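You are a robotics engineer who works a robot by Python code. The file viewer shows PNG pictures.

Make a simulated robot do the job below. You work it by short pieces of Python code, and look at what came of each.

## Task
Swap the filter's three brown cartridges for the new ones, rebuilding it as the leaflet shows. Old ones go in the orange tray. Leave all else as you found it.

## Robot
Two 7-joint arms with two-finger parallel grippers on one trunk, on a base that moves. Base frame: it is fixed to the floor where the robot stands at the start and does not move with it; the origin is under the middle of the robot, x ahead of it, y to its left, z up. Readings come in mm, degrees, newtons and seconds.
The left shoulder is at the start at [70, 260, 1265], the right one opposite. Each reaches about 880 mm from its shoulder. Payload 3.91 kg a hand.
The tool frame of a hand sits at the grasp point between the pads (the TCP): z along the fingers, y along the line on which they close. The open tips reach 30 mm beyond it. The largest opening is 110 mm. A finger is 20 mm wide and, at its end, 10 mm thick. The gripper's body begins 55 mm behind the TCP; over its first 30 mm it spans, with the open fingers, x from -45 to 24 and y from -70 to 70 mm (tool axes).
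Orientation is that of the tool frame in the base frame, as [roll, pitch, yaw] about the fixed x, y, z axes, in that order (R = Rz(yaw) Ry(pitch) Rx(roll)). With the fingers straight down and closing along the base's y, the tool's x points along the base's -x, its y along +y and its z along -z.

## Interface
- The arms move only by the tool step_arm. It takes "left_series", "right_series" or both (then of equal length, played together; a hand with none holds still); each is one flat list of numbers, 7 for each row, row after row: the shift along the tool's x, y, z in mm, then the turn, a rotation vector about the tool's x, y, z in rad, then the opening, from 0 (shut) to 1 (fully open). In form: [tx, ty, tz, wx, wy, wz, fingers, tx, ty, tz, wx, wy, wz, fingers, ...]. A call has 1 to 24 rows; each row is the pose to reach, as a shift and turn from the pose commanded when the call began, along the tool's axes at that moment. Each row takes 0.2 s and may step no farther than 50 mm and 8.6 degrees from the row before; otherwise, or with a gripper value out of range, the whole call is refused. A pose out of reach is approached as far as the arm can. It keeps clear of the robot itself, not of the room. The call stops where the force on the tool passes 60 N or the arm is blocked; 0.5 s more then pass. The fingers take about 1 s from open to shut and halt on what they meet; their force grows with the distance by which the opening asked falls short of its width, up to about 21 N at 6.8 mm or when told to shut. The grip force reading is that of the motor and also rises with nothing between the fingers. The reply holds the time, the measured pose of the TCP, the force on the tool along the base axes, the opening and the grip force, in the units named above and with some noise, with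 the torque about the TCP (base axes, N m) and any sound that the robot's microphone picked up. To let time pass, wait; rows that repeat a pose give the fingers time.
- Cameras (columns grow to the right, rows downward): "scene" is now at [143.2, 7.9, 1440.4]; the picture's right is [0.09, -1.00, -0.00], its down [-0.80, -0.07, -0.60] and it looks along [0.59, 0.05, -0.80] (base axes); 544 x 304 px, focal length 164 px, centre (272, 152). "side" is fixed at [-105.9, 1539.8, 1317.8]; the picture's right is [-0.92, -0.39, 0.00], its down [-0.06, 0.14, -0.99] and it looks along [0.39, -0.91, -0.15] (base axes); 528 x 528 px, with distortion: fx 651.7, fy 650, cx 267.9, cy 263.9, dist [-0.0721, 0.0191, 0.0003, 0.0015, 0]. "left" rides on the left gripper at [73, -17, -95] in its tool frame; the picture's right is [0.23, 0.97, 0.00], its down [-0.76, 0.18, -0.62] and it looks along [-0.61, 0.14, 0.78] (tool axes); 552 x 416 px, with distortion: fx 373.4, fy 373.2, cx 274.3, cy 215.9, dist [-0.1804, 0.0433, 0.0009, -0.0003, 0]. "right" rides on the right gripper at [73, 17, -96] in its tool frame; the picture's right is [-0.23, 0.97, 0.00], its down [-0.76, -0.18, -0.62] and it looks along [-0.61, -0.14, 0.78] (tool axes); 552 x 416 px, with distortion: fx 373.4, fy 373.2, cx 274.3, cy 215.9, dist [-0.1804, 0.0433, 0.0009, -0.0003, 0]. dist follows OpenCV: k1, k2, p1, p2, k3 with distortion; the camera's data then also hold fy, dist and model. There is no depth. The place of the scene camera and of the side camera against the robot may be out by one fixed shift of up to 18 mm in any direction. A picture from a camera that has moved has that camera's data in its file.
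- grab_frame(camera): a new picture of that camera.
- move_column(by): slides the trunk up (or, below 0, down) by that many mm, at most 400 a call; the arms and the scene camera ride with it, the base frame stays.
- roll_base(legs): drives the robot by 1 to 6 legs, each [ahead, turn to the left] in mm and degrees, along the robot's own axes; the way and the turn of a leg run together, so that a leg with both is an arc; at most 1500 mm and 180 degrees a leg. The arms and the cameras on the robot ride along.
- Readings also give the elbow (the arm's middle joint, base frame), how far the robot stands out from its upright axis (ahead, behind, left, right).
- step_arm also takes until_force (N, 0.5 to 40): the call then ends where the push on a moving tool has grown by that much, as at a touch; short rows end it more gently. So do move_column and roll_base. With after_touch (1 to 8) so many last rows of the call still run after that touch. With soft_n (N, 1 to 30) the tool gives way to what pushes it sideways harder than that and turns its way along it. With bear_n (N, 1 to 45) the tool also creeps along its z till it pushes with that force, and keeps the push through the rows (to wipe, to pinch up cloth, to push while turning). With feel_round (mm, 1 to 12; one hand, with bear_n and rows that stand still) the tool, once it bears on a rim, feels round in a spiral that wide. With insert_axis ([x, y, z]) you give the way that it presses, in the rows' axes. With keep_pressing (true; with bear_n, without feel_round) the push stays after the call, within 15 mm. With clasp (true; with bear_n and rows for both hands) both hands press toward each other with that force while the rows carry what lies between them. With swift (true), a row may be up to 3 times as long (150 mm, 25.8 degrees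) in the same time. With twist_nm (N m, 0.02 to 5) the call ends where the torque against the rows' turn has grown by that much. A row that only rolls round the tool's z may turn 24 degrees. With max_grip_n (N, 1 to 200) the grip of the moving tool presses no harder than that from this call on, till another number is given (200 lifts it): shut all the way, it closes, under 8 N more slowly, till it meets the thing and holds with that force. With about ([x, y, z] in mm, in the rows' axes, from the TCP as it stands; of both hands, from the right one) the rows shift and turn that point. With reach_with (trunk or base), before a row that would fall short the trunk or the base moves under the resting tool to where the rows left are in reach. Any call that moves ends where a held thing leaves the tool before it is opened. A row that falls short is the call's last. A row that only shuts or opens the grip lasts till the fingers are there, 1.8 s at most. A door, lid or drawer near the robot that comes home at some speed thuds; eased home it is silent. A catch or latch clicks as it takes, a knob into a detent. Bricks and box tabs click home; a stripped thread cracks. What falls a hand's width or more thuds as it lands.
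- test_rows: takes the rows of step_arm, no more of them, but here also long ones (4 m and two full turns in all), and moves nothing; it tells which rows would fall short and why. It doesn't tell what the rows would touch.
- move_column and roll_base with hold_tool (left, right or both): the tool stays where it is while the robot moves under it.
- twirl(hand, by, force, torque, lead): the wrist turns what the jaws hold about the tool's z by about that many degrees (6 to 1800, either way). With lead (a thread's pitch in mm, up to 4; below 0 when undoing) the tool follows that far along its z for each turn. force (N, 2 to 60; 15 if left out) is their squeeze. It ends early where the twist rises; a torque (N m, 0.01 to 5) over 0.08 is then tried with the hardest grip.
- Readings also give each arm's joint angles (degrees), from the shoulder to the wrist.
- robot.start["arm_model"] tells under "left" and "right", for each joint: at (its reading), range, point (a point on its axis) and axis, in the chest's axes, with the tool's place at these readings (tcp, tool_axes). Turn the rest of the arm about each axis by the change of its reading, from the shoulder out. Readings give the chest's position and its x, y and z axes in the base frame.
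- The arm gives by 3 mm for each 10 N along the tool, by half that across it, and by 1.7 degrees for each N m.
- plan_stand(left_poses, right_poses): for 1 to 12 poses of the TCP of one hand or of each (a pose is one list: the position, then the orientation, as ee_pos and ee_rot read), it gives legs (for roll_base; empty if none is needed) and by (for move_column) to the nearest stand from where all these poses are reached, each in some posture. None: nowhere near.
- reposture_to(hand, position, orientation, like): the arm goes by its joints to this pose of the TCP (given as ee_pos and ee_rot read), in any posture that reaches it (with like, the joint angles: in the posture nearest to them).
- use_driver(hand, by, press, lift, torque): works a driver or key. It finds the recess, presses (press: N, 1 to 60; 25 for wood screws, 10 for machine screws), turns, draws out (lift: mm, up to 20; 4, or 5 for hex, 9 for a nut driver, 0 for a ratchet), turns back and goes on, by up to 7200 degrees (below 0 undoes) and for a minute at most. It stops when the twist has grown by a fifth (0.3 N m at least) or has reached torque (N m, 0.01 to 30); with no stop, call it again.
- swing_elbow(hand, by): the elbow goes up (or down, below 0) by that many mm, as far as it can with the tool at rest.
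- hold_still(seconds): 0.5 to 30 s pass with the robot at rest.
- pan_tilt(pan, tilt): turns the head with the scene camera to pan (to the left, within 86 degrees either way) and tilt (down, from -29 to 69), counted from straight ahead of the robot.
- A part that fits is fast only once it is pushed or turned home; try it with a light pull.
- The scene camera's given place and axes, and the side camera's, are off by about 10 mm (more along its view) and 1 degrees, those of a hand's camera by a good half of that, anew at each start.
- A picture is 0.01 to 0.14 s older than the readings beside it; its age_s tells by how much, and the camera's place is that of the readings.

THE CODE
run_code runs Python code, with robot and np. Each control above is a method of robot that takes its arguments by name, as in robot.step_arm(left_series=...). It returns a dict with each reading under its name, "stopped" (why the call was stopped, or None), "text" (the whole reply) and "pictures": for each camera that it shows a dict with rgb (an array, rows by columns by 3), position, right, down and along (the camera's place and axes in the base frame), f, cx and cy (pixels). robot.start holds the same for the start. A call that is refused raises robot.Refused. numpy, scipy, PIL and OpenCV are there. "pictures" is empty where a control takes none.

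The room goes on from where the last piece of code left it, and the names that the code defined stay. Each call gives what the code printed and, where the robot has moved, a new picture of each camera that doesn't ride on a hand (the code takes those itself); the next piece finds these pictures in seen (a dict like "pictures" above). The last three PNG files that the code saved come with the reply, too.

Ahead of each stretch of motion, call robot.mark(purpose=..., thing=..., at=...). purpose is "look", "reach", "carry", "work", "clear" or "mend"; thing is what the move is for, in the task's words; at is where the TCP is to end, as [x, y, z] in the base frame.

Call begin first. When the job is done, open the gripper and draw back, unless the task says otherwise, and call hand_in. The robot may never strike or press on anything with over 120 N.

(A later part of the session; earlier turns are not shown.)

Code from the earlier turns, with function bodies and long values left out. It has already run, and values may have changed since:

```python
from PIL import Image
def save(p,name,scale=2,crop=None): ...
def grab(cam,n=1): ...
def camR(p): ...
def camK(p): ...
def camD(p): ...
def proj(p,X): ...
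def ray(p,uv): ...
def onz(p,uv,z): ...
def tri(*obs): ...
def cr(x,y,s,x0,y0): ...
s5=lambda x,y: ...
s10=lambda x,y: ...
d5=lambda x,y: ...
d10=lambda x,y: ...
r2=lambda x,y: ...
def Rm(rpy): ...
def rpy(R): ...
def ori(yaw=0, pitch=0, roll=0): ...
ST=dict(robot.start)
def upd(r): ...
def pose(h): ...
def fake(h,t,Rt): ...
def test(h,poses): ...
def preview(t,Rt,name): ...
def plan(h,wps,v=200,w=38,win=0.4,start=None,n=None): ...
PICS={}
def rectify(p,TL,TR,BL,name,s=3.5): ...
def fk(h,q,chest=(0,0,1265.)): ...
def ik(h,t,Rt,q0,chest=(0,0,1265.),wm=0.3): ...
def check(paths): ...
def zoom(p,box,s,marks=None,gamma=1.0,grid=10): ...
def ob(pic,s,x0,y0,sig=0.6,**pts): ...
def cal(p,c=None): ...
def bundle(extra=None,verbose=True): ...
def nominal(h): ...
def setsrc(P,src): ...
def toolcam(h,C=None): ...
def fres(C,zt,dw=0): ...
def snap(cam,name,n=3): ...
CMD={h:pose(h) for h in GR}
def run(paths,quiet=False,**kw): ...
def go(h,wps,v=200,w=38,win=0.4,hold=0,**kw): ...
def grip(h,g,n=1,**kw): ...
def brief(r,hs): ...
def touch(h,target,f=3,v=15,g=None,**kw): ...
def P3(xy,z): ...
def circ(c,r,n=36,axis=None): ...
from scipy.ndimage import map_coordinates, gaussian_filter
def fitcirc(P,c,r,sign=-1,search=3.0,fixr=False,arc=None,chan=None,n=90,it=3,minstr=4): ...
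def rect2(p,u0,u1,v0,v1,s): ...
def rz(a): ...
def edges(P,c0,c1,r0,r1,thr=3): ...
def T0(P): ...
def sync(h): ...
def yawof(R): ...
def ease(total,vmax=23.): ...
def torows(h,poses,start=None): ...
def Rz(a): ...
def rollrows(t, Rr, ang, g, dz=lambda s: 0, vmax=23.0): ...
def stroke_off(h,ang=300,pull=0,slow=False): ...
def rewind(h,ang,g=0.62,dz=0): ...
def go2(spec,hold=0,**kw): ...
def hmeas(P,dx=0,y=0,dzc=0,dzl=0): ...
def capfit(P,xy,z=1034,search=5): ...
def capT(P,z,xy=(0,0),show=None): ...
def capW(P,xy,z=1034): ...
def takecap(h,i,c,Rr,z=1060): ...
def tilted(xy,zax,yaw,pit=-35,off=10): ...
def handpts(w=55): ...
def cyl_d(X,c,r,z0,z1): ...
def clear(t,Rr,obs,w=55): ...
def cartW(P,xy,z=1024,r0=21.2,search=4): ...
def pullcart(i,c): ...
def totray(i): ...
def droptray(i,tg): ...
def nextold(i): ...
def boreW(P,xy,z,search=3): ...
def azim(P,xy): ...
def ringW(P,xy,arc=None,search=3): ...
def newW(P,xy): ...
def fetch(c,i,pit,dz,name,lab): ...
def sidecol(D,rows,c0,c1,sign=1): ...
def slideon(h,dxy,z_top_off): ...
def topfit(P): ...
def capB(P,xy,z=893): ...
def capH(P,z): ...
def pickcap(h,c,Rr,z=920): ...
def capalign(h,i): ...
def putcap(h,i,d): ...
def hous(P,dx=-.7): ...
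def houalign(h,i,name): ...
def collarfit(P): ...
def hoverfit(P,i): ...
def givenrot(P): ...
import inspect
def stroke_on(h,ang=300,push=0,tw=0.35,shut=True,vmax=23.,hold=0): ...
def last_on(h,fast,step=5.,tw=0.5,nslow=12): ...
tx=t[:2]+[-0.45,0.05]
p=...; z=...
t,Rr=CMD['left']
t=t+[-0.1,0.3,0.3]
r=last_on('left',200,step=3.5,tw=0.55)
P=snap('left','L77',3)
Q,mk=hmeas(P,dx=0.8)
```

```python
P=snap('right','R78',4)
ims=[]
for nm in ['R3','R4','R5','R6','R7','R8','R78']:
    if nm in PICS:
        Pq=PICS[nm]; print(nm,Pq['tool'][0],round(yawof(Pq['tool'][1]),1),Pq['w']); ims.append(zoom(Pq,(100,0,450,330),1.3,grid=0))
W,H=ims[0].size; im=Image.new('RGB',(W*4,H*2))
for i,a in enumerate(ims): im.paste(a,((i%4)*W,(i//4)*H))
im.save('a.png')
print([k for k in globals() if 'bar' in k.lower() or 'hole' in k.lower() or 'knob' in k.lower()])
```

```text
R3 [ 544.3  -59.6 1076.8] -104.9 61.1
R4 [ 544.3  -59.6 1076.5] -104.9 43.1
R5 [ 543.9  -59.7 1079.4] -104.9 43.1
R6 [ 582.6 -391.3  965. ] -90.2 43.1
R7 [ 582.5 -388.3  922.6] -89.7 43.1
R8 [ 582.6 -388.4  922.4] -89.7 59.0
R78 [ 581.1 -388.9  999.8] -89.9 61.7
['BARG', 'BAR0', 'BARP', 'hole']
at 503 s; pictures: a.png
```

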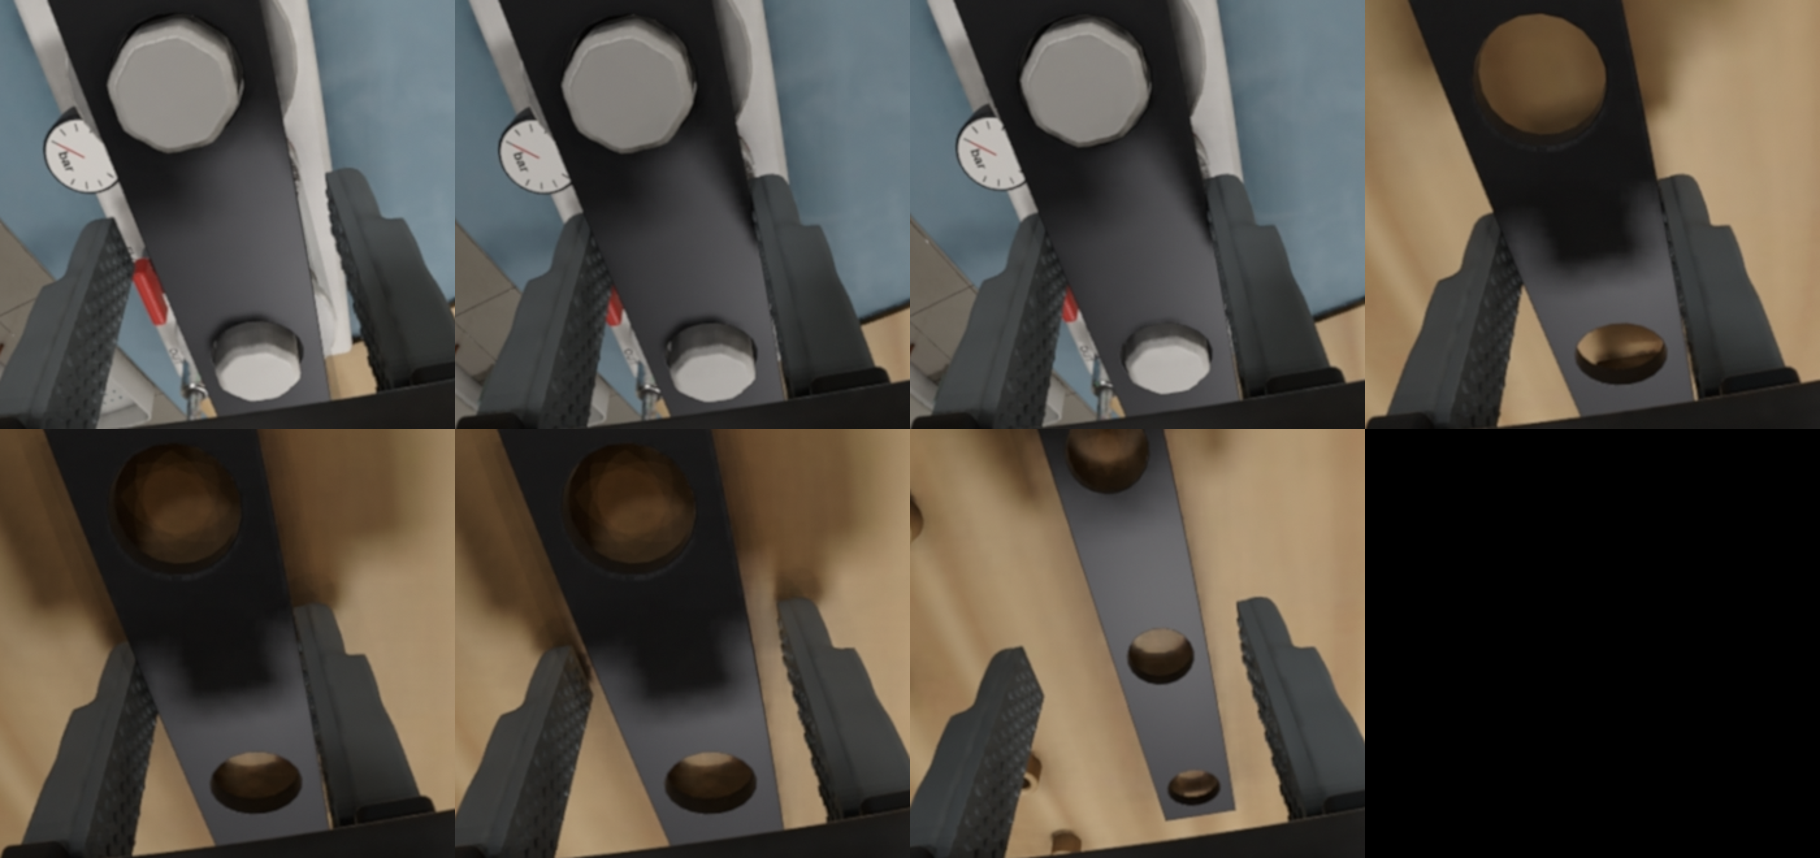

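```python
def barholes(P,zt=-21.5,c=((-46.5,0),(46.5,0)),r=16.2,verbose=True):
    Q=T0(P); out=[]
    for k,cc in enumerate(c):
        o=fitcirc(Q,[cc[0],cc[1],zt],r,sign=0,search=3,arc=(100,260) if k else (70,290),n=80,minstr=1.0,fixr=True,chan=(1,0,-.5)); out.append(o)
    if verbose: print([ (o[0].round(2),o[2]) for o in out])
    return Q,out
ims=[]
for nm in ['R6','R7','R8']:
    Q,o=barholes(PICS[nm]); ims.append(zoom(PICS[nm],(160,0,360,320),2.5,marks=[x[3] for x in o],gamma=.55,grid=0))
P=PICS['R78']; mk=[]
for y in (-342,-435,-528):
    o=fitcirc(P,[582.5,y,901],16.2,sign=0,search=4,n=80,minstr=1.5,chan=(1,0,-1),fixr=False); print(o[:3]); mk.append(o[3])
ims.append(zoom(P,(180,0,380,320),2.5,marks=mk,gamma=.7,grid=0))
W,H=ims[0].size; im=Image.new('RGB',(W*4,H))
for i,a in enumerate(ims): im.paste(a,(i*W,0))
im.save('a.png')
```

```text
[(array([-43.8,  -1. , -21.5]), 51), (array([ 51.2,  -1.2, -21.5]), 58)]
[(array([-43.5,  -1.1, -21.5]), 46), (array([ 50.5,  -0.8, -21.5]), 72)]
[(array([-43.7,  -1.4, -21.5]), 51), (array([ 50.5,  -1. , -21.5]), 63)]
(array([ 580.7, -343.7,  901. ]), np.float64(15.287507474451068), 51)
(array([ 581.4, -436.3,  901. ]), np.float64(15.046189884194321), 76)
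(array([ 582.3, -529.1,  901. ]), np.float64(14.884971876889015), 62)
at 503 s; pictures: a.png
```

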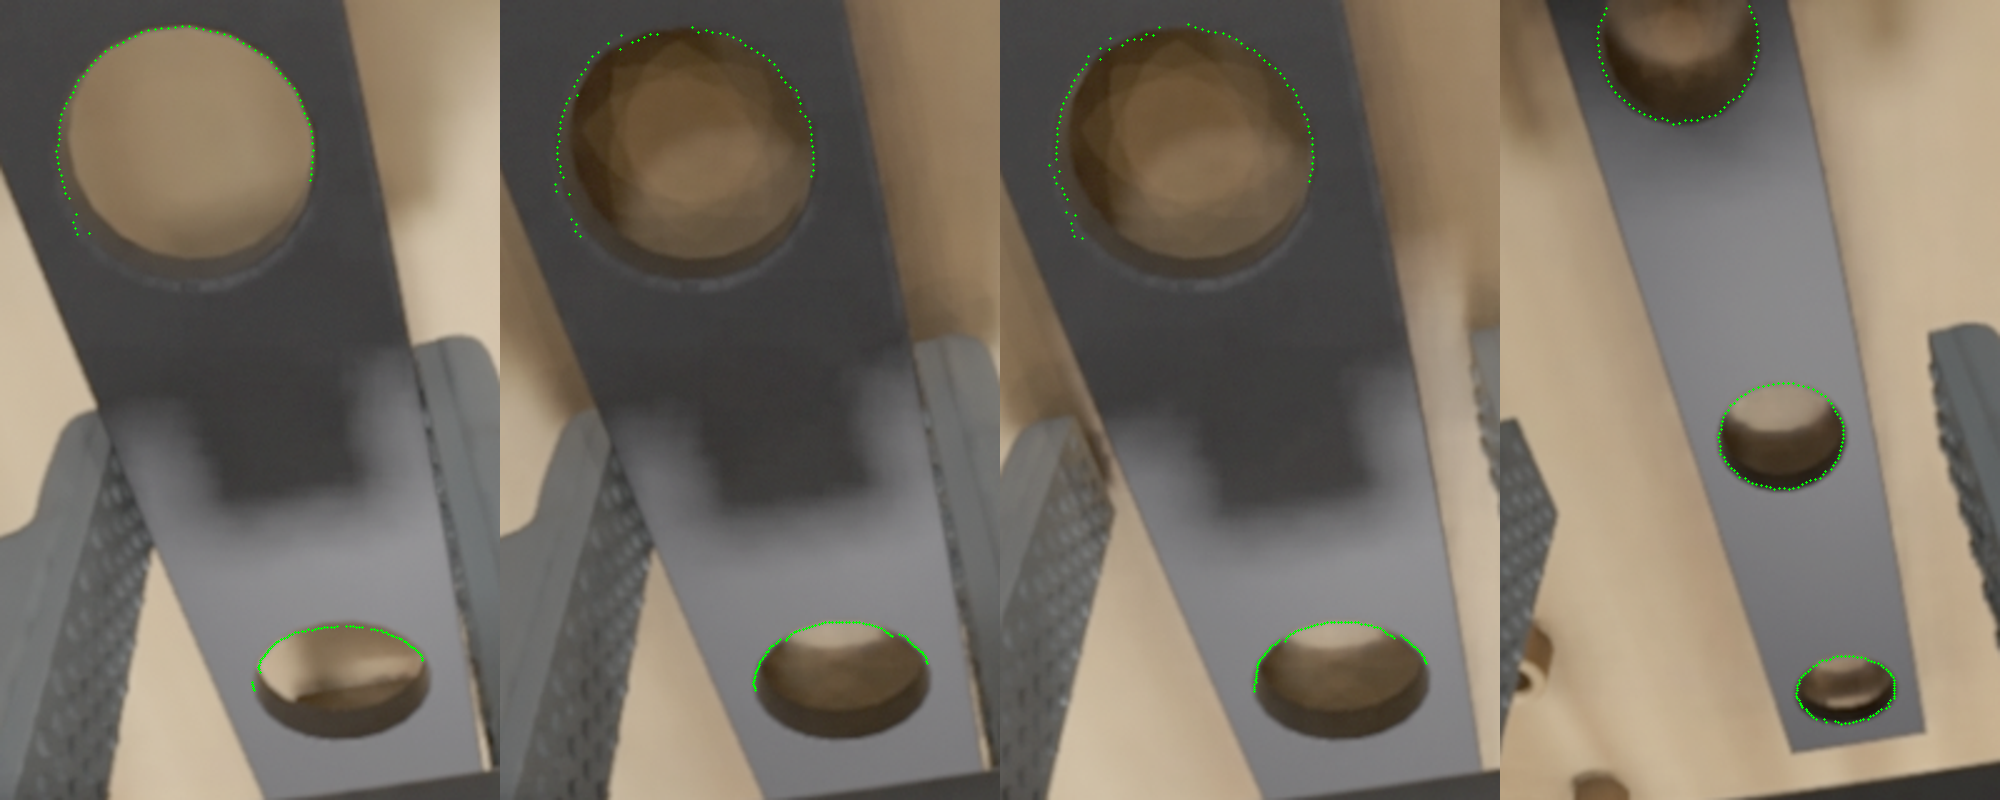

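```python
robot.mark(purpose='clear',thing='SEDIMENT housing',at=[420,310,1160])
r=grip('left',0.68,2)
sync('left'); t,Rr=CMD['left']
r=go('left',[(P3(t[:2],1085),Rr,0.68,150),(P3(t[:2]+[-4,12],1122),Rr,0.7),(P3([420,310],1160),Rr,0.8)],v=220)
P=snap('right','R79',4); H=[]
for y in (-343.7,-436.3,-529.1):
    o=fitcirc(P,[581.5,y,901],15.1,sign=0,search=3,n=80,minstr=1.5,chan=(1,0,-1),fixr=True); print(o[:3]); H.append(o[0])
H=np.array(H); yw=np.degrees(np.arctan2(H[2,1]-H[0,1],H[2,0]-H[0,0])); print(yw,pose('right')[0])
mid=(H[0]+H[1])/2
for nm in ['R6','R7','R8']: barholes(PICS[nm],r=15.2)
tg=mid[:2]-(Rz(yw)@np.array([2.5,-1.0,0]))[:2]; print(tg)
robot.mark(purpose='reach',thing='black bar',at=[float(tg[0]),float(tg[1]),922.6])
sync('right')
r=go('right',[(P3(tg,975),ori(yw),0.55,110),(P3(tg,923),ori(yw),0.54,90)])
P=snap('right','R80',4); Q,o=barholes(P,r=15.2)
zoom(P,(160,0,360,320),3,marks=[x[3] for x in o],gamma=.55,grid=0).save('a.png')
```

```text
left pos [ 558.4  -15.7 1033.8] rpy [-0.1 -0.3 76.1] F [0.3, -1.3, -0.8] M [0.0, -0.02, 0.01] w 74.6 gf 0.1 q [ 112  -10 -125   76  -57   30 -107]
   t 504.1 cz 1264.9 stopped: None 
left pos [ 419.8  310.5 1160. ] rpy [ 0.2 -0.3 75.9] F [0.0, 0.5, 0.3] M [0.0, 0.03, 0.02] w 88.3 gf 0.2 q [ 142   42 -129  127  -68   28 -116]
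   t 507.7 cz 1261.5 stopped: None 
(array([ 580.9, -343.6,  901. ]), 15.1, 43)
(array([ 581.4, -436.4,  901. ]), 15.1, 74)
(array([ 582.2, -529.1,  901. ]), 15.1, 55)
-89.58794144079341 [ 581.2 -388.5 1000.2]
[(array([-44.9,  -0.8, -21.5]), 61), (array([ 50. ,  -1.4, -21.5]), 57)]
[(array([-45. ,  -0.9, -21.5]), 58), (array([ 49.4,  -0.9, -21.5]), 62)]
[(array([-45.1,  -1.1, -21.5]), 56), (array([ 49.4,  -0.9, -21.5]), 67)]
[ 582.1 -387.5]
right pos [ 580.9 -387.4  925.2] rpy [  0.1   0.  -89.5] F [-0.2, -0.6, -0.2] M [0.02, -0.04, 0.01] w 59.7 gf 0.1 q [  99   38 -127   80  -60   13 -138]
   t 509.5 cz 1261.5 stopped: None 
[(array([-43.1,  -0.7, -21.5]), 66), (array([ 49.7,  -1.1, -21.5]), 68)]
at 510 s; pictures: scene, side, a.png
```

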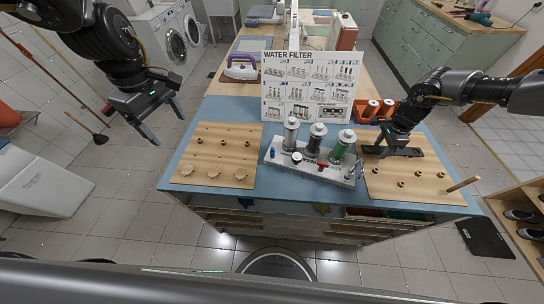

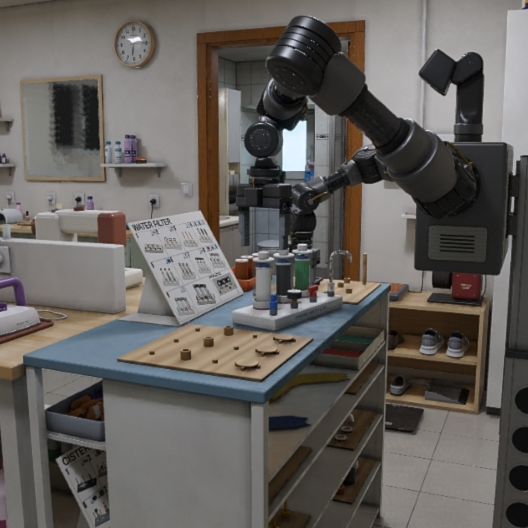

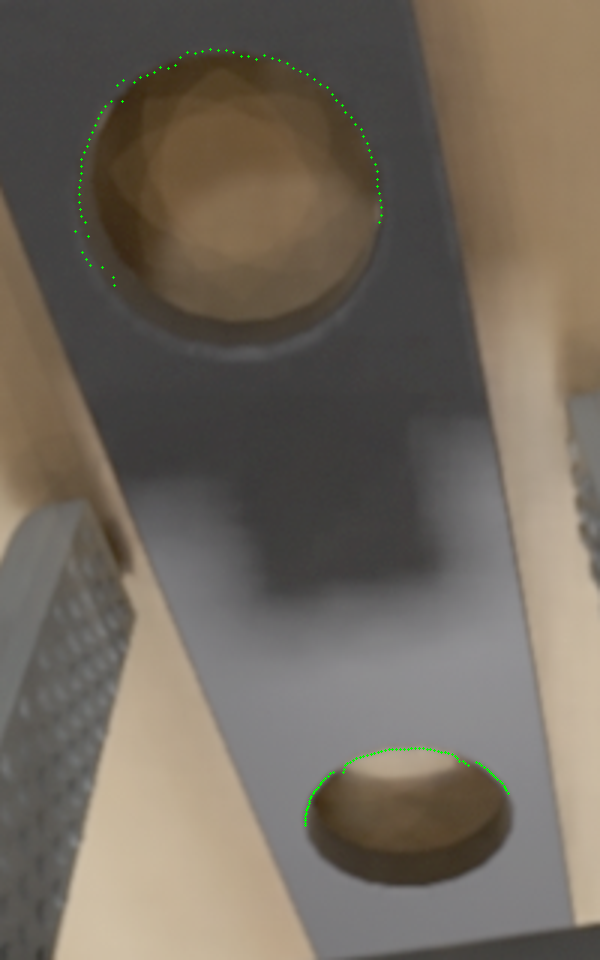

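```python
sync('right'); t,Rr=CMD['right']; t2=t+[0,-0.5,-2.0]
r=run({'right':[(t2,Rr,0.5),(t2,Rr,0),(t2,Rr,0)]})
P=snap('right','R81',3); barholes(P,zt=-19.5,r=15.1)
robot.mark(purpose='carry',thing='black bar onto the three housings',at=[546,-60,1076.5])
if 42<ST['right_grip_width']<45:
    t,Rr=CMD['right']
    r=go('right',[(t+[0,0,25],None,0)],v=50)
    P=snap('right','R82',3); Q,o=barholes(P,zt=-19.5,r=15.1)
    zoom(P,(160,0,360,320),3,marks=[x[3] for x in o],gamma=.55,grid=0).save('a.png')
for nm in ['R6','R7']: barholes(PICS[nm],zt=-19.5,r=15.1)
```

```text
right pos [ 582.6 -387.8  922.4] rpy [  0.1   0.  -89.5] F [0.4, -1.5, -0.2] M [0.01, -0.03, -0.05] w 43.3 gf 20.9 q [  99   38 -127   79  -60   13 -138]
   t 510.7 cz 1261.5 stopped: None 
[(array([-44.4,  -0.4, -19.5]), 68), (array([ 48.9,  -0.8, -19.5]), 71)]
right pos [ 583.2 -387.7  946.4] rpy [  0.1   0.1 -89.5] F [-0.7, -0.2, -0.5] M [0.02, 0.01, 0.02] w 43.3 gf 21.1 q [ 102   38 -126   81  -63   14 -138]
   t 512.0 cz 1261.5 stopped: None 
[(array([-44.2,  -0.3, -19.5]), 67), (array([ 49.6,  -1.3, -19.5]), 50)]
[(array([-45.2,  -0.5, -19.5]), 67), (array([ 48. ,  -0.9, -19.5]), 62)]
[(array([-45.2,  -0.6, -19.5]), 59), (array([ 47.4,  -0.5, -19.5]), 68)]
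at 512 s; pictures: scene, side, a.png
```

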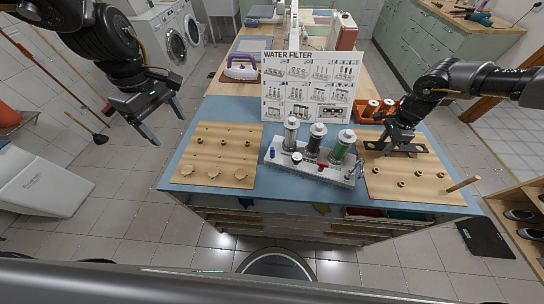

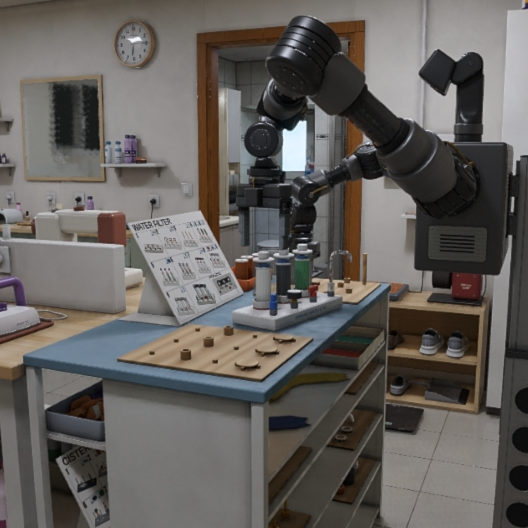

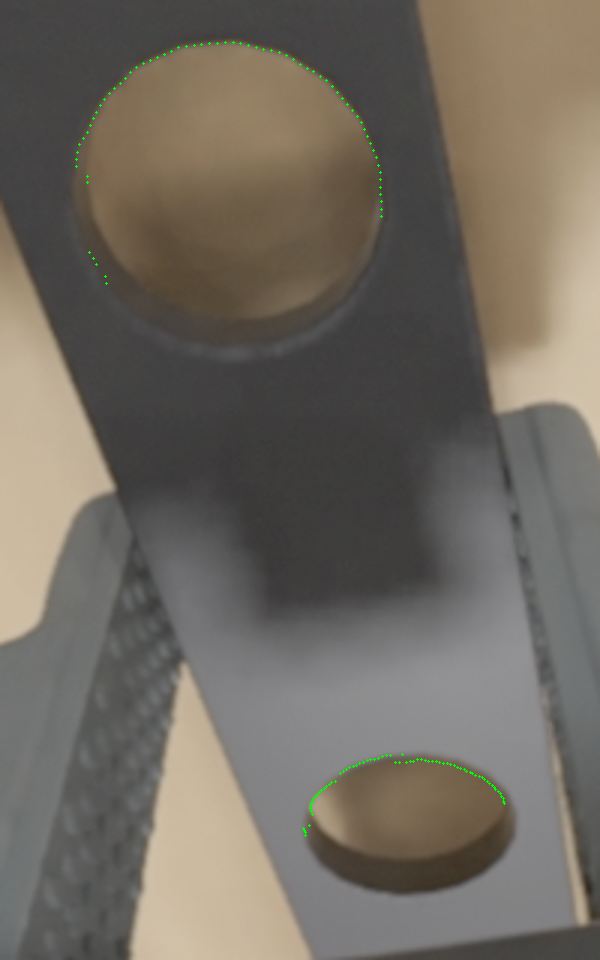

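```python
t,Rr=CMD['right']
wps=[(P3(t[:2]+[-2,8],1030),ori(-90),0,130),(P3([572,-320],1118),ori(-94),0),(P3([550,-100],1122),ori(-104),0),(P3([547,-59],1102),ori(-105),0,80)]
r=go('right',wps,v=170,win=0.6)
P=snap('right','R83',4); Q,o=barholes(P,zt=-19.5,r=15.1)
zoom(P,(100,0,450,330),3.2,marks=[x[3] for x in o],gamma=.7,grid=20).save('a.png')
```

```text
right pos [ 549.2  -59.2 1100.9] rpy [   0.    -0.2 -105.1] F [-0.5, -0.6, -1.5] M [0.01, -0.01, 0.01] w 43.3 gf 20.8 q [ 116    4 -113   86  -71   27  -84]
   t 516.3 cz 1261.6 stopped: None 
[(array([-44. ,  -0.1, -19.5]), 45), (array([ 48.7,  -0.5, -19.5]), 60)]
at 516 s; pictures: scene, side, a.png
```

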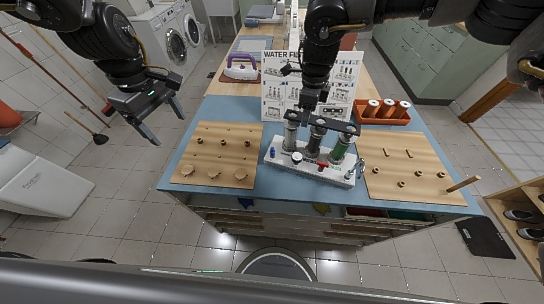

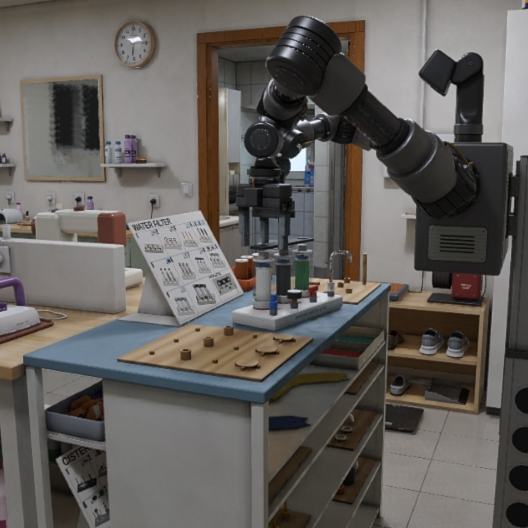

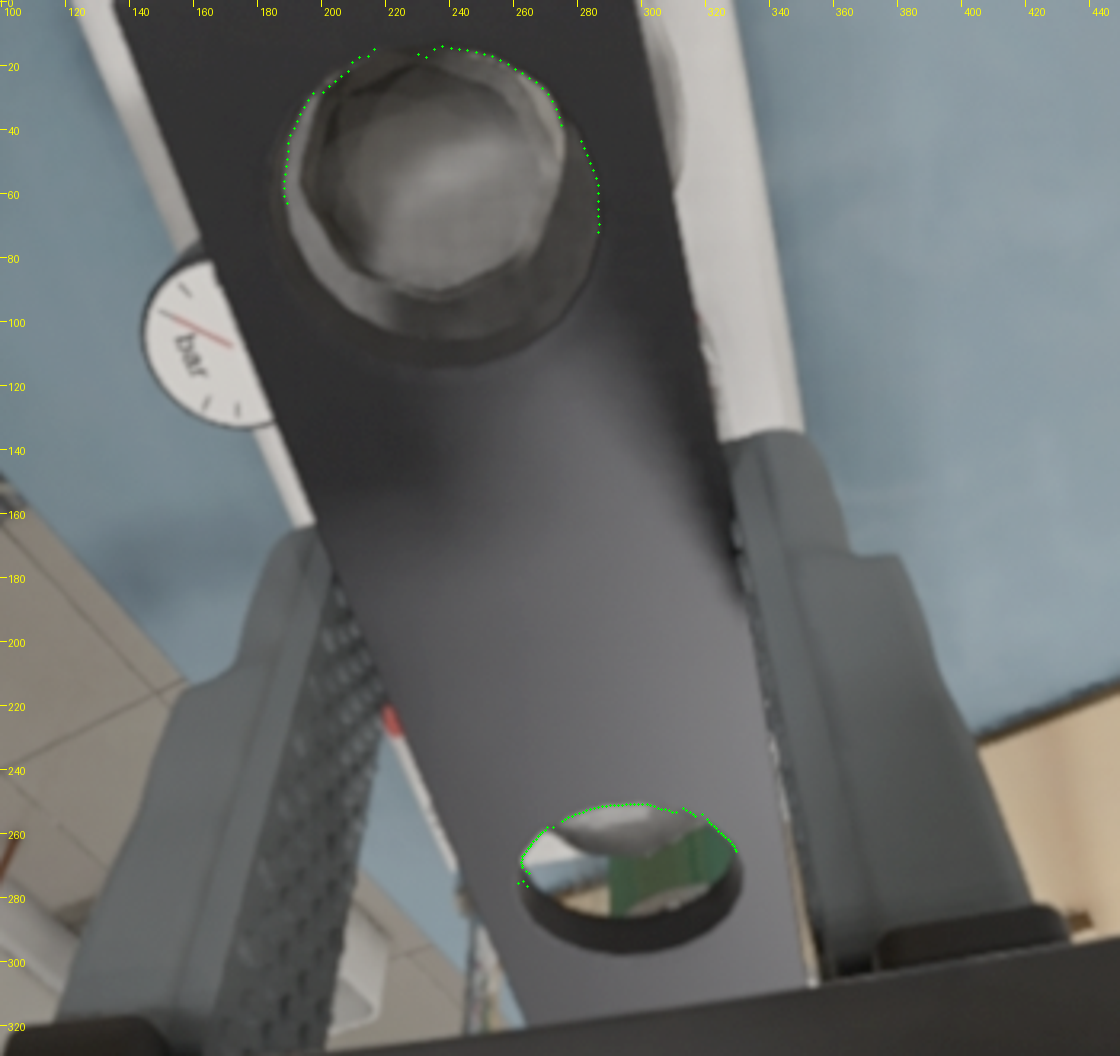

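```python
def edgeline(P,u0,u1,rows,sign,half=5,chan=(1,1,1)):
    g=gaussian_filter(P['rgb'].astype(float)@np.array(chan,float),0.8); out=[]
    for v in rows:
        uc=u0[0]+(u1[0]-u0[0])*(v-u0[1])/(u1[1]-u0[1]); s=np.arange(uc-half,uc+half,.05)
        d=np.gradient(map_coordinates(g,[np.full_like(s,v),s],order=3))*sign; out.append((s[d.argmax()],v))
    return np.array(out)
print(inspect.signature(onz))
ims=[]
for nm in ['R4','R83']:
    Pq=PICS[nm]; Q=T0(Pq); z=Pq['tool'][0][2]
    k1=fitcirc(Q,[-45,-0.5,1062-z],13.6,sign=0,search=2.2,n=90,minstr=1.5); print(nm,z,'knob1',k1[:3])
    k2=fitcirc(Q,[48,-0.5,1062-z],13.6,sign=0,search=2.5,n=60,minstr=1.5,arc=(-50,50),fixr=True); print('   knob2',k2[:3])
    ims.append(zoom(Pq,(110,0,380,320),3.2,marks=[k1[3],k2[3]],gamma=.7,grid=20))
W,H=ims[0].size; im=Image.new('RGB',(W*2,H))
for i,a in enumerate(ims): im.paste(a,(i*W,0))
im.save('a.png')
```

```text
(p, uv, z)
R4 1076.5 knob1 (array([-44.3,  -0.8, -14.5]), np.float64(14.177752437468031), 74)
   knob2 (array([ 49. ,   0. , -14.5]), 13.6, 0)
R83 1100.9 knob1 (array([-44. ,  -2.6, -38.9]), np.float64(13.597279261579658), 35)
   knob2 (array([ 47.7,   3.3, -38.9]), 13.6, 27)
at 516 s; pictures: a.png
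```

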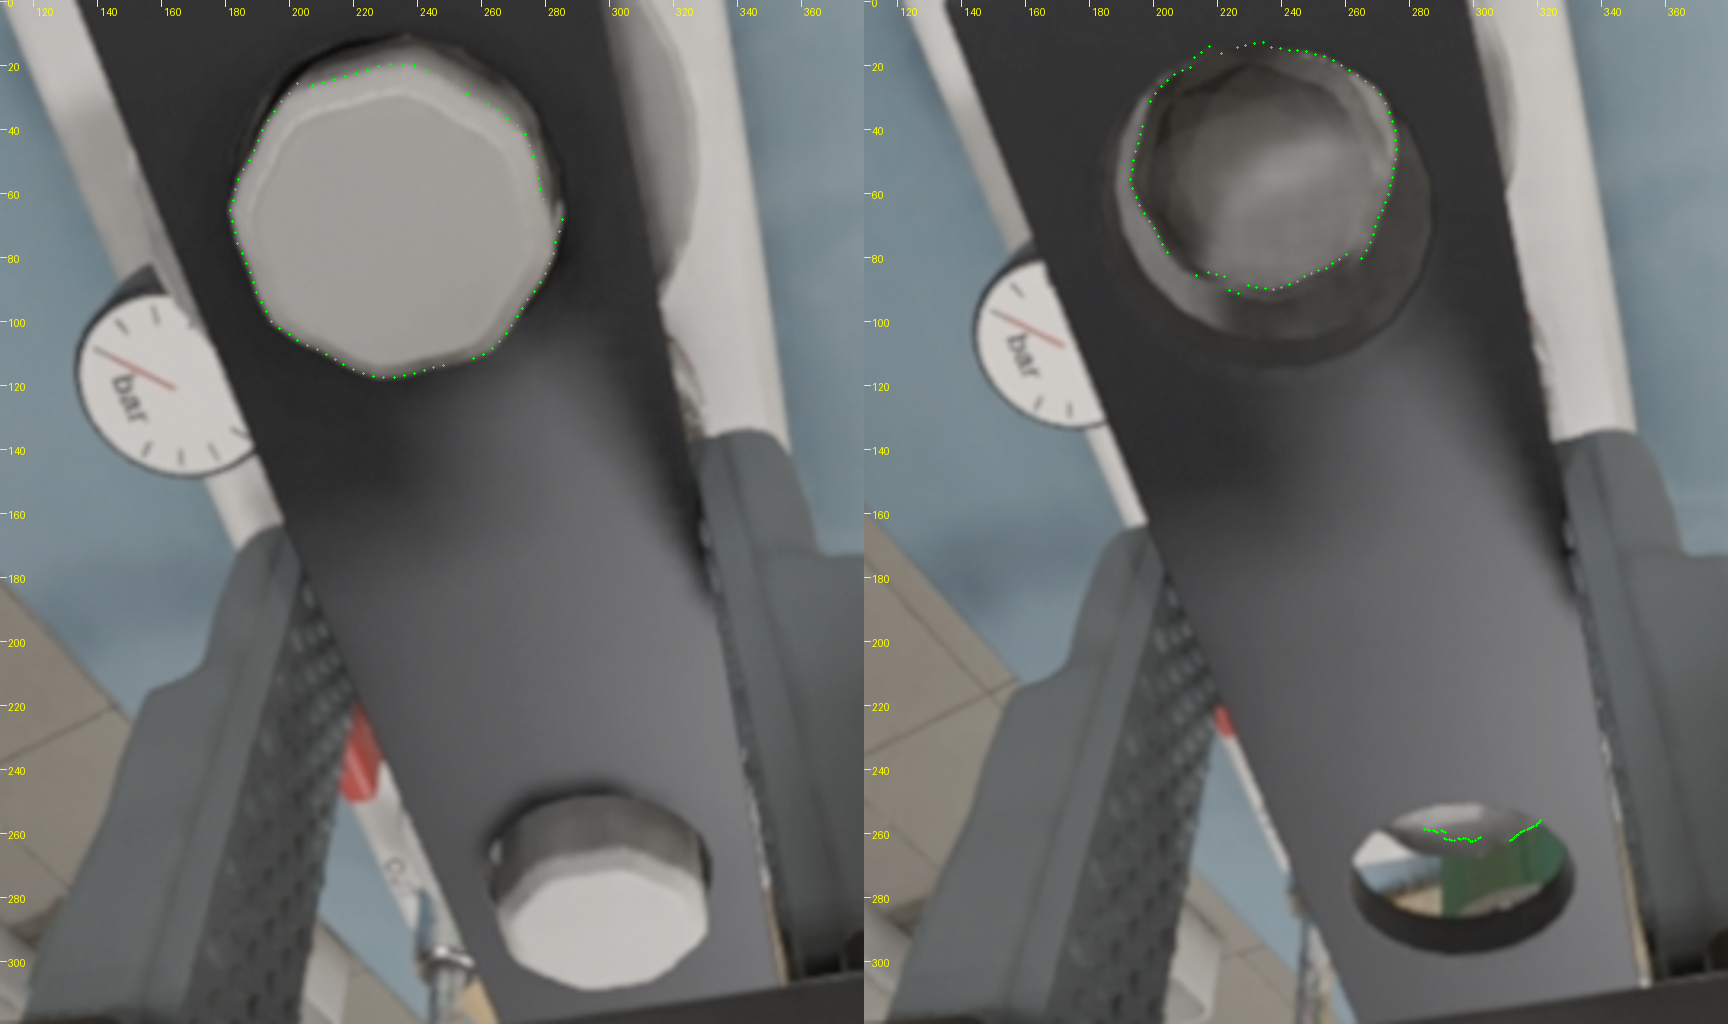

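```python
res={}; ims=[]
cfg={'R4':dict(far=((330,0),(354,130)),near=((114,5),(148,80))),'R83':dict(far=((328,0),(350,128)),near=((125,3),(157,70)))}
for nm in ['R4','R83']:
    Pq=PICS[nm]; Q=T0(Pq); z=Pq['tool'][0][2]; mk=[]
    a,b=cfg[nm]['far']; e=edgeline(Pq,a,b,np.arange(a[1]+2,b[1],2.),-1,chan=(1,0,0)); X=np.array([onz(cal(Q),u,908-z) for u in e]); pf=np.polyfit(X[:,0],X[:,1],1); mk.append(e)
    print(nm,'far edge: yaw',np.degrees(np.arctan(pf[0])).round(2),'y at x=-45',np.polyval(pf,-45).round(2),'res',np.std(np.polyval(pf,X[:,0])-X[:,1]).round(2),X[[0,-1],0].round())
    a,b=cfg[nm]['near']; e=edgeline(Pq,a,b,np.arange(a[1],b[1],2.),1,chan=(1,0,0))
    e2=edgeline(Pq,*(((174,152),(181,166)) if nm=='R4' else ((180,136),(191,160))),np.arange(152,166,2.) if nm=='R4' else np.arange(138,160,2.),1,chan=(1,0,0)); e=np.r_[e,e2]
    X=np.array([onz(cal(Q),u,908-z) for u in e]); pf=np.polyfit(X[:,0],X[:,1],1); mk.append(e)
    print(nm,'near edge: yaw',np.degrees(np.arctan(pf[0])).round(2),'y at x=-45',np.polyval(pf,-45).round(2),'res',np.std(np.polyval(pf,X[:,0])-X[:,1]).round(2),X[[0,-1],0].round())
    uv=(167,119) if nm=='R4' else (172,106); c=onz(cal(Q),np.array(uv,float),958-z)
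    gg=fitcirc(Q,c,19,sign=-1,search=4,arc=(200,360),n=60,minstr=6); print('   gauge',gg[0].round(2),round(gg[1],2),gg[2]); mk.append(gg[3])
    ld=fitcirc(Q,[-44.3,-1.5,1047-z],28.4,sign=1,search=3,arc=(78,112),n=40,minstr=1.5,it=1,fixr=True); X=np.array([onz(cal(Q),u,1047-z) for u in ld[3]]); print('   lid rim y max',np.sort(X[:,1])[-8:].mean().round(2),'at x',X[np.argsort(X[:,1])[-8:],0].mean().round(1)); mk.append(ld[3])
    ims.append(zoom(Pq,(110,0,380,200),3.2,marks=mk,gamma=.7,grid=20))
W,H=ims[0].size; im=Image.new('RGB',(W*2,H))
for i,a in enumerate(ims): im.paste(a,(i*W,0))
im.save('a.png')
Pq=PICS['R83']; a=Pq['rgb'].astype(float); a=np.clip((a-15)*2.4,0,255).astype(np.uint8)
zoom(a,(175,0,300,125),8,grid=10).save('b.png')
```

```text
R4 far edge: yaw 0.27 y at x=-45 48.17 res 0.09 [-33.  60.]
R4 near edge: yaw 0.11 y at x=-45 -93.61 res 0.08 [-68.  59.]
   gauge [   2.5  -70.  -118.5] 18.63 60
   lid rim y max 28.5 at x -45.5
R83 far edge: yaw 0.81 y at x=-45 45.8 res 0.06 [-30.  70.]
R83 near edge: yaw 0.91 y at x=-45 -95.41 res 0.15 [-67.  68.]
   gauge [   3.6  -71.2 -142.9] 18.5 60
   lid rim y max 25.72 at x -45.3
at 516 s; pictures: a.png, b.png
```

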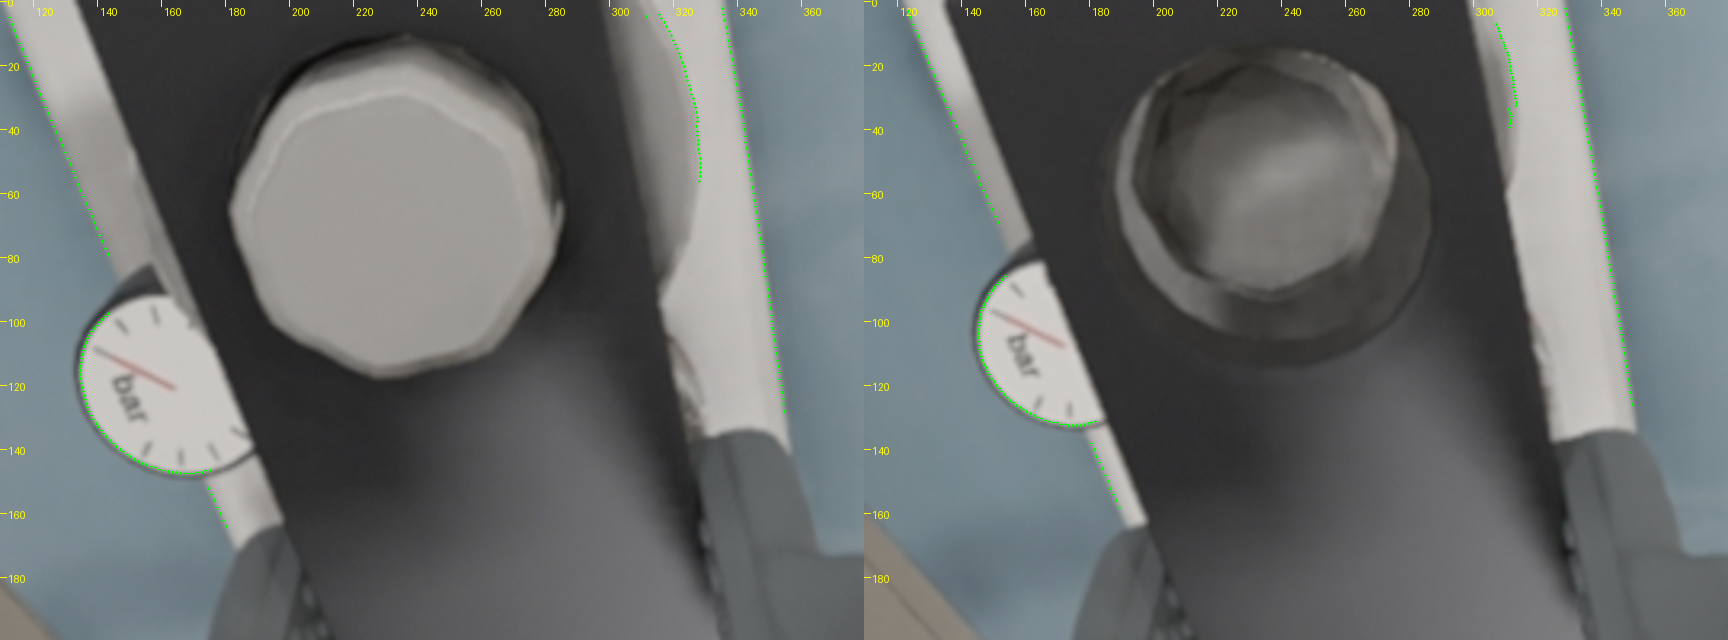

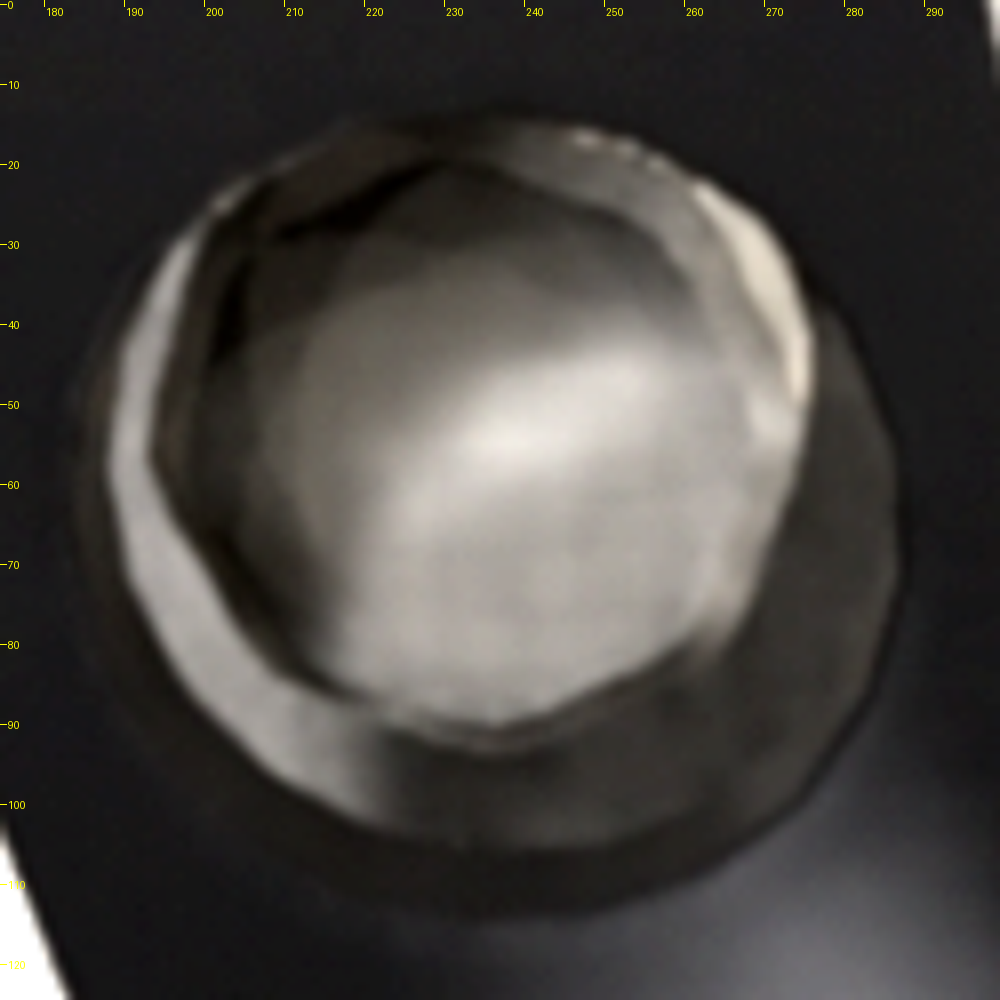

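```python
sync('right'); t,Rr=CMD['right']; yw=yawof(Rr)
d=Rz(yw)@np.array([0.1,-1.8,0]); t2=t+d; t2[2]=1095; R2=Rz(0.75)@Rr
r=go('right',[(t2,R2,0)],v=20)
P=snap('right','R84',4)
def refs(Pq):
    Q=T0(Pq); z=Pq['tool'][0][2]; C=cal(Q); mk=[]
    for nm,y0,xs,sg in (('far',48,(-28,55),-1),('near',-93.6,(-66,-18),1)):
        a,b=proj(C,np.array([[xs[0],y0,908-z],[xs[1],y0,908-z]])); e=edgeline(Pq,a,b,np.arange(max(a[1],2),min(b[1],128),2.),sg,chan=(1,0,0),half=4.5)
        X=np.array([onz(C,u,908-z) for u in e]); pf=np.polyfit(X[:,0],X[:,1],1); mk.append(e)
        print(nm,'yaw',np.degrees(np.arctan(pf[0])).round(2),'y(-45)',np.polyval(pf,-45).round(2),'res',np.std(np.polyval(pf,X[:,0])-X[:,1]).round(2))
    gg=fitcirc(Q,[2.7,-70.2,958-z],18.6,sign=-1,search=2,arc=(200,360),n=60,minstr=6,fixr=True); print('gauge',gg[0].round(2),gg[2]); mk.append(gg[3])
    ld=fitcirc(Q,[-44.3,-0.5,1047-z],28.4,sign=1,search=2.5,arc=(78,112),n=40,minstr=1.5,it=1,fixr=True); X=np.array([onz(C,u,1047-z) for u in ld[3]]); print('lid rim',np.sort(X[:,1])[-8:].mean().round(2)); mk.append(ld[3])
    k1=fitcirc(Q,[-44.3,-0.8,1062-z],14,sign=0,search=1.6,n=90,minstr=1.5,fixr=True); print('knob1',k1[0].round(2),k1[2]); mk.append(k1[3])
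    return mk
refs(PICS['R4']); print('--'); mk=refs(P); barholes(P,zt=-19.5,r=15.1)
zoom(P,(110,0,380,320),3.4,marks=mk,gamma=.6,grid=0).save('a.png')
```

```text
right pos [ 545.7  -59.4 1096.2] rpy [  -0.1    0.  -104.3] F [-0.3, -0.8, -0.6] M [0.01, -0.01, -0.01] w 43.3 gf 21.5 q [ 115    5 -113   87  -71   26  -84]
   t 517.4 cz 1261.6 stopped: None 
far yaw 0.1 y(-45) 48.38 res 0.06
near yaw 0.27 y(-45) -93.62 res 0.06
gauge [   2.5  -70.1 -118.5] 60
lid rim 28.5
knob1 [-44.3  -0.8 -14.5] 65
--
far yaw -0.18 y(-45) 49.33 res 0.06
near yaw 0.24 y(-45) -92.66 res 0.07
gauge [   2.9  -69.3 -138.2] 60
lid rim 28.12
knob1 [-44.6  -0.1 -34.2] 34
[(array([-42.7,  -0.7, -19.5]), 27), (array([ 48.8,  -0.7, -19.5]), 62)]
at 517 s; pictures: scene, side, a.png
```

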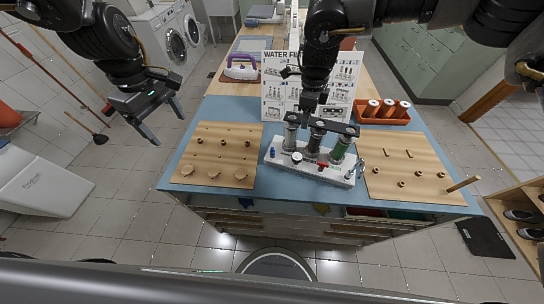

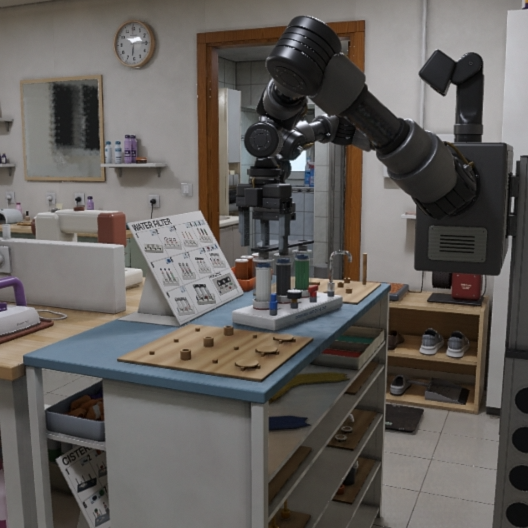

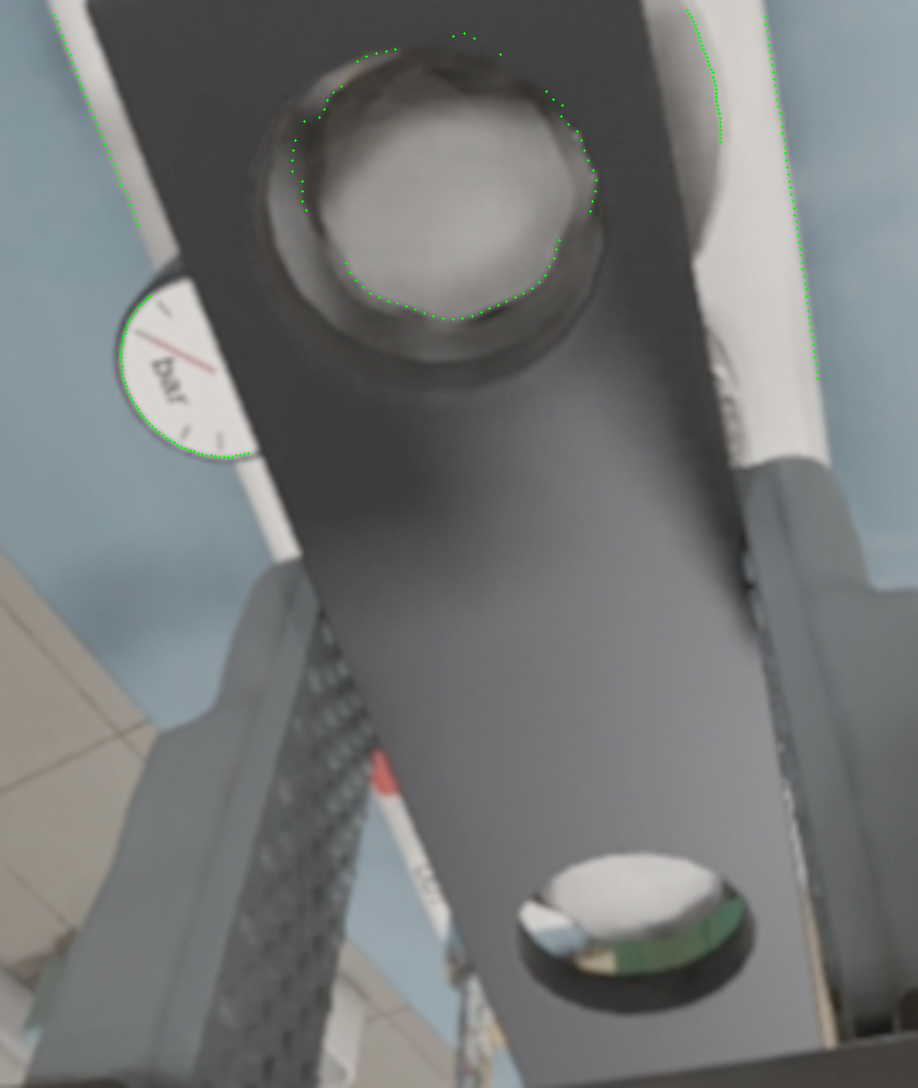

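```python
t,Rr=CMD['right']; d=Rz(yawof(Rr))@np.array([0,0.35,0]); tx=(t+d)[:2]
p=[(P3(tx,z),Rr,0) for z in np.arange(t[2]-1.5,1071,-2.0)]
r=run({'right':p},until_force=3)
P=snap('right','R85',4); barholes(P,zt=-19.5,r=15.1)
a=zoom(PICS['R4'],(110,0,380,320),3,gamma=.7,grid=0); b=zoom(P,(110,0,380,320),3,gamma=.7,grid=0)
im=Image.new('RGB',(a.width*2,a.height)); im.paste(a,(0,0)); im.paste(b,(a.width,0)); im.save('a.png')
```

```text
right pos [ 546.7  -59.2 1076.3] rpy [   0.     0.  -104.3] F [0.1, 0.6, 0.3] M [-0.02, -0.01, 0.05] w 43.3 gf 20.9 q [ 113    4 -113   87  -70   24  -84]
   t 520.5 cz 1261.5 stopped: stopped in row 12 (right hand): the force on the tool changed by as much as was asked; the commanded pose now lies on the row's line, as far along as the tool got ["stopped in row 12 (right hand): the force on the tool changed by as much as was asked; the commanded pose now lies on the row's line, as far along as the tool got"]
[(array([-42.3,  -0.6, -19.5]), 46), (array([ 48.9,  -0.4, -19.5]), 59)]
at 520 s; pictures: scene, side, a.png
```

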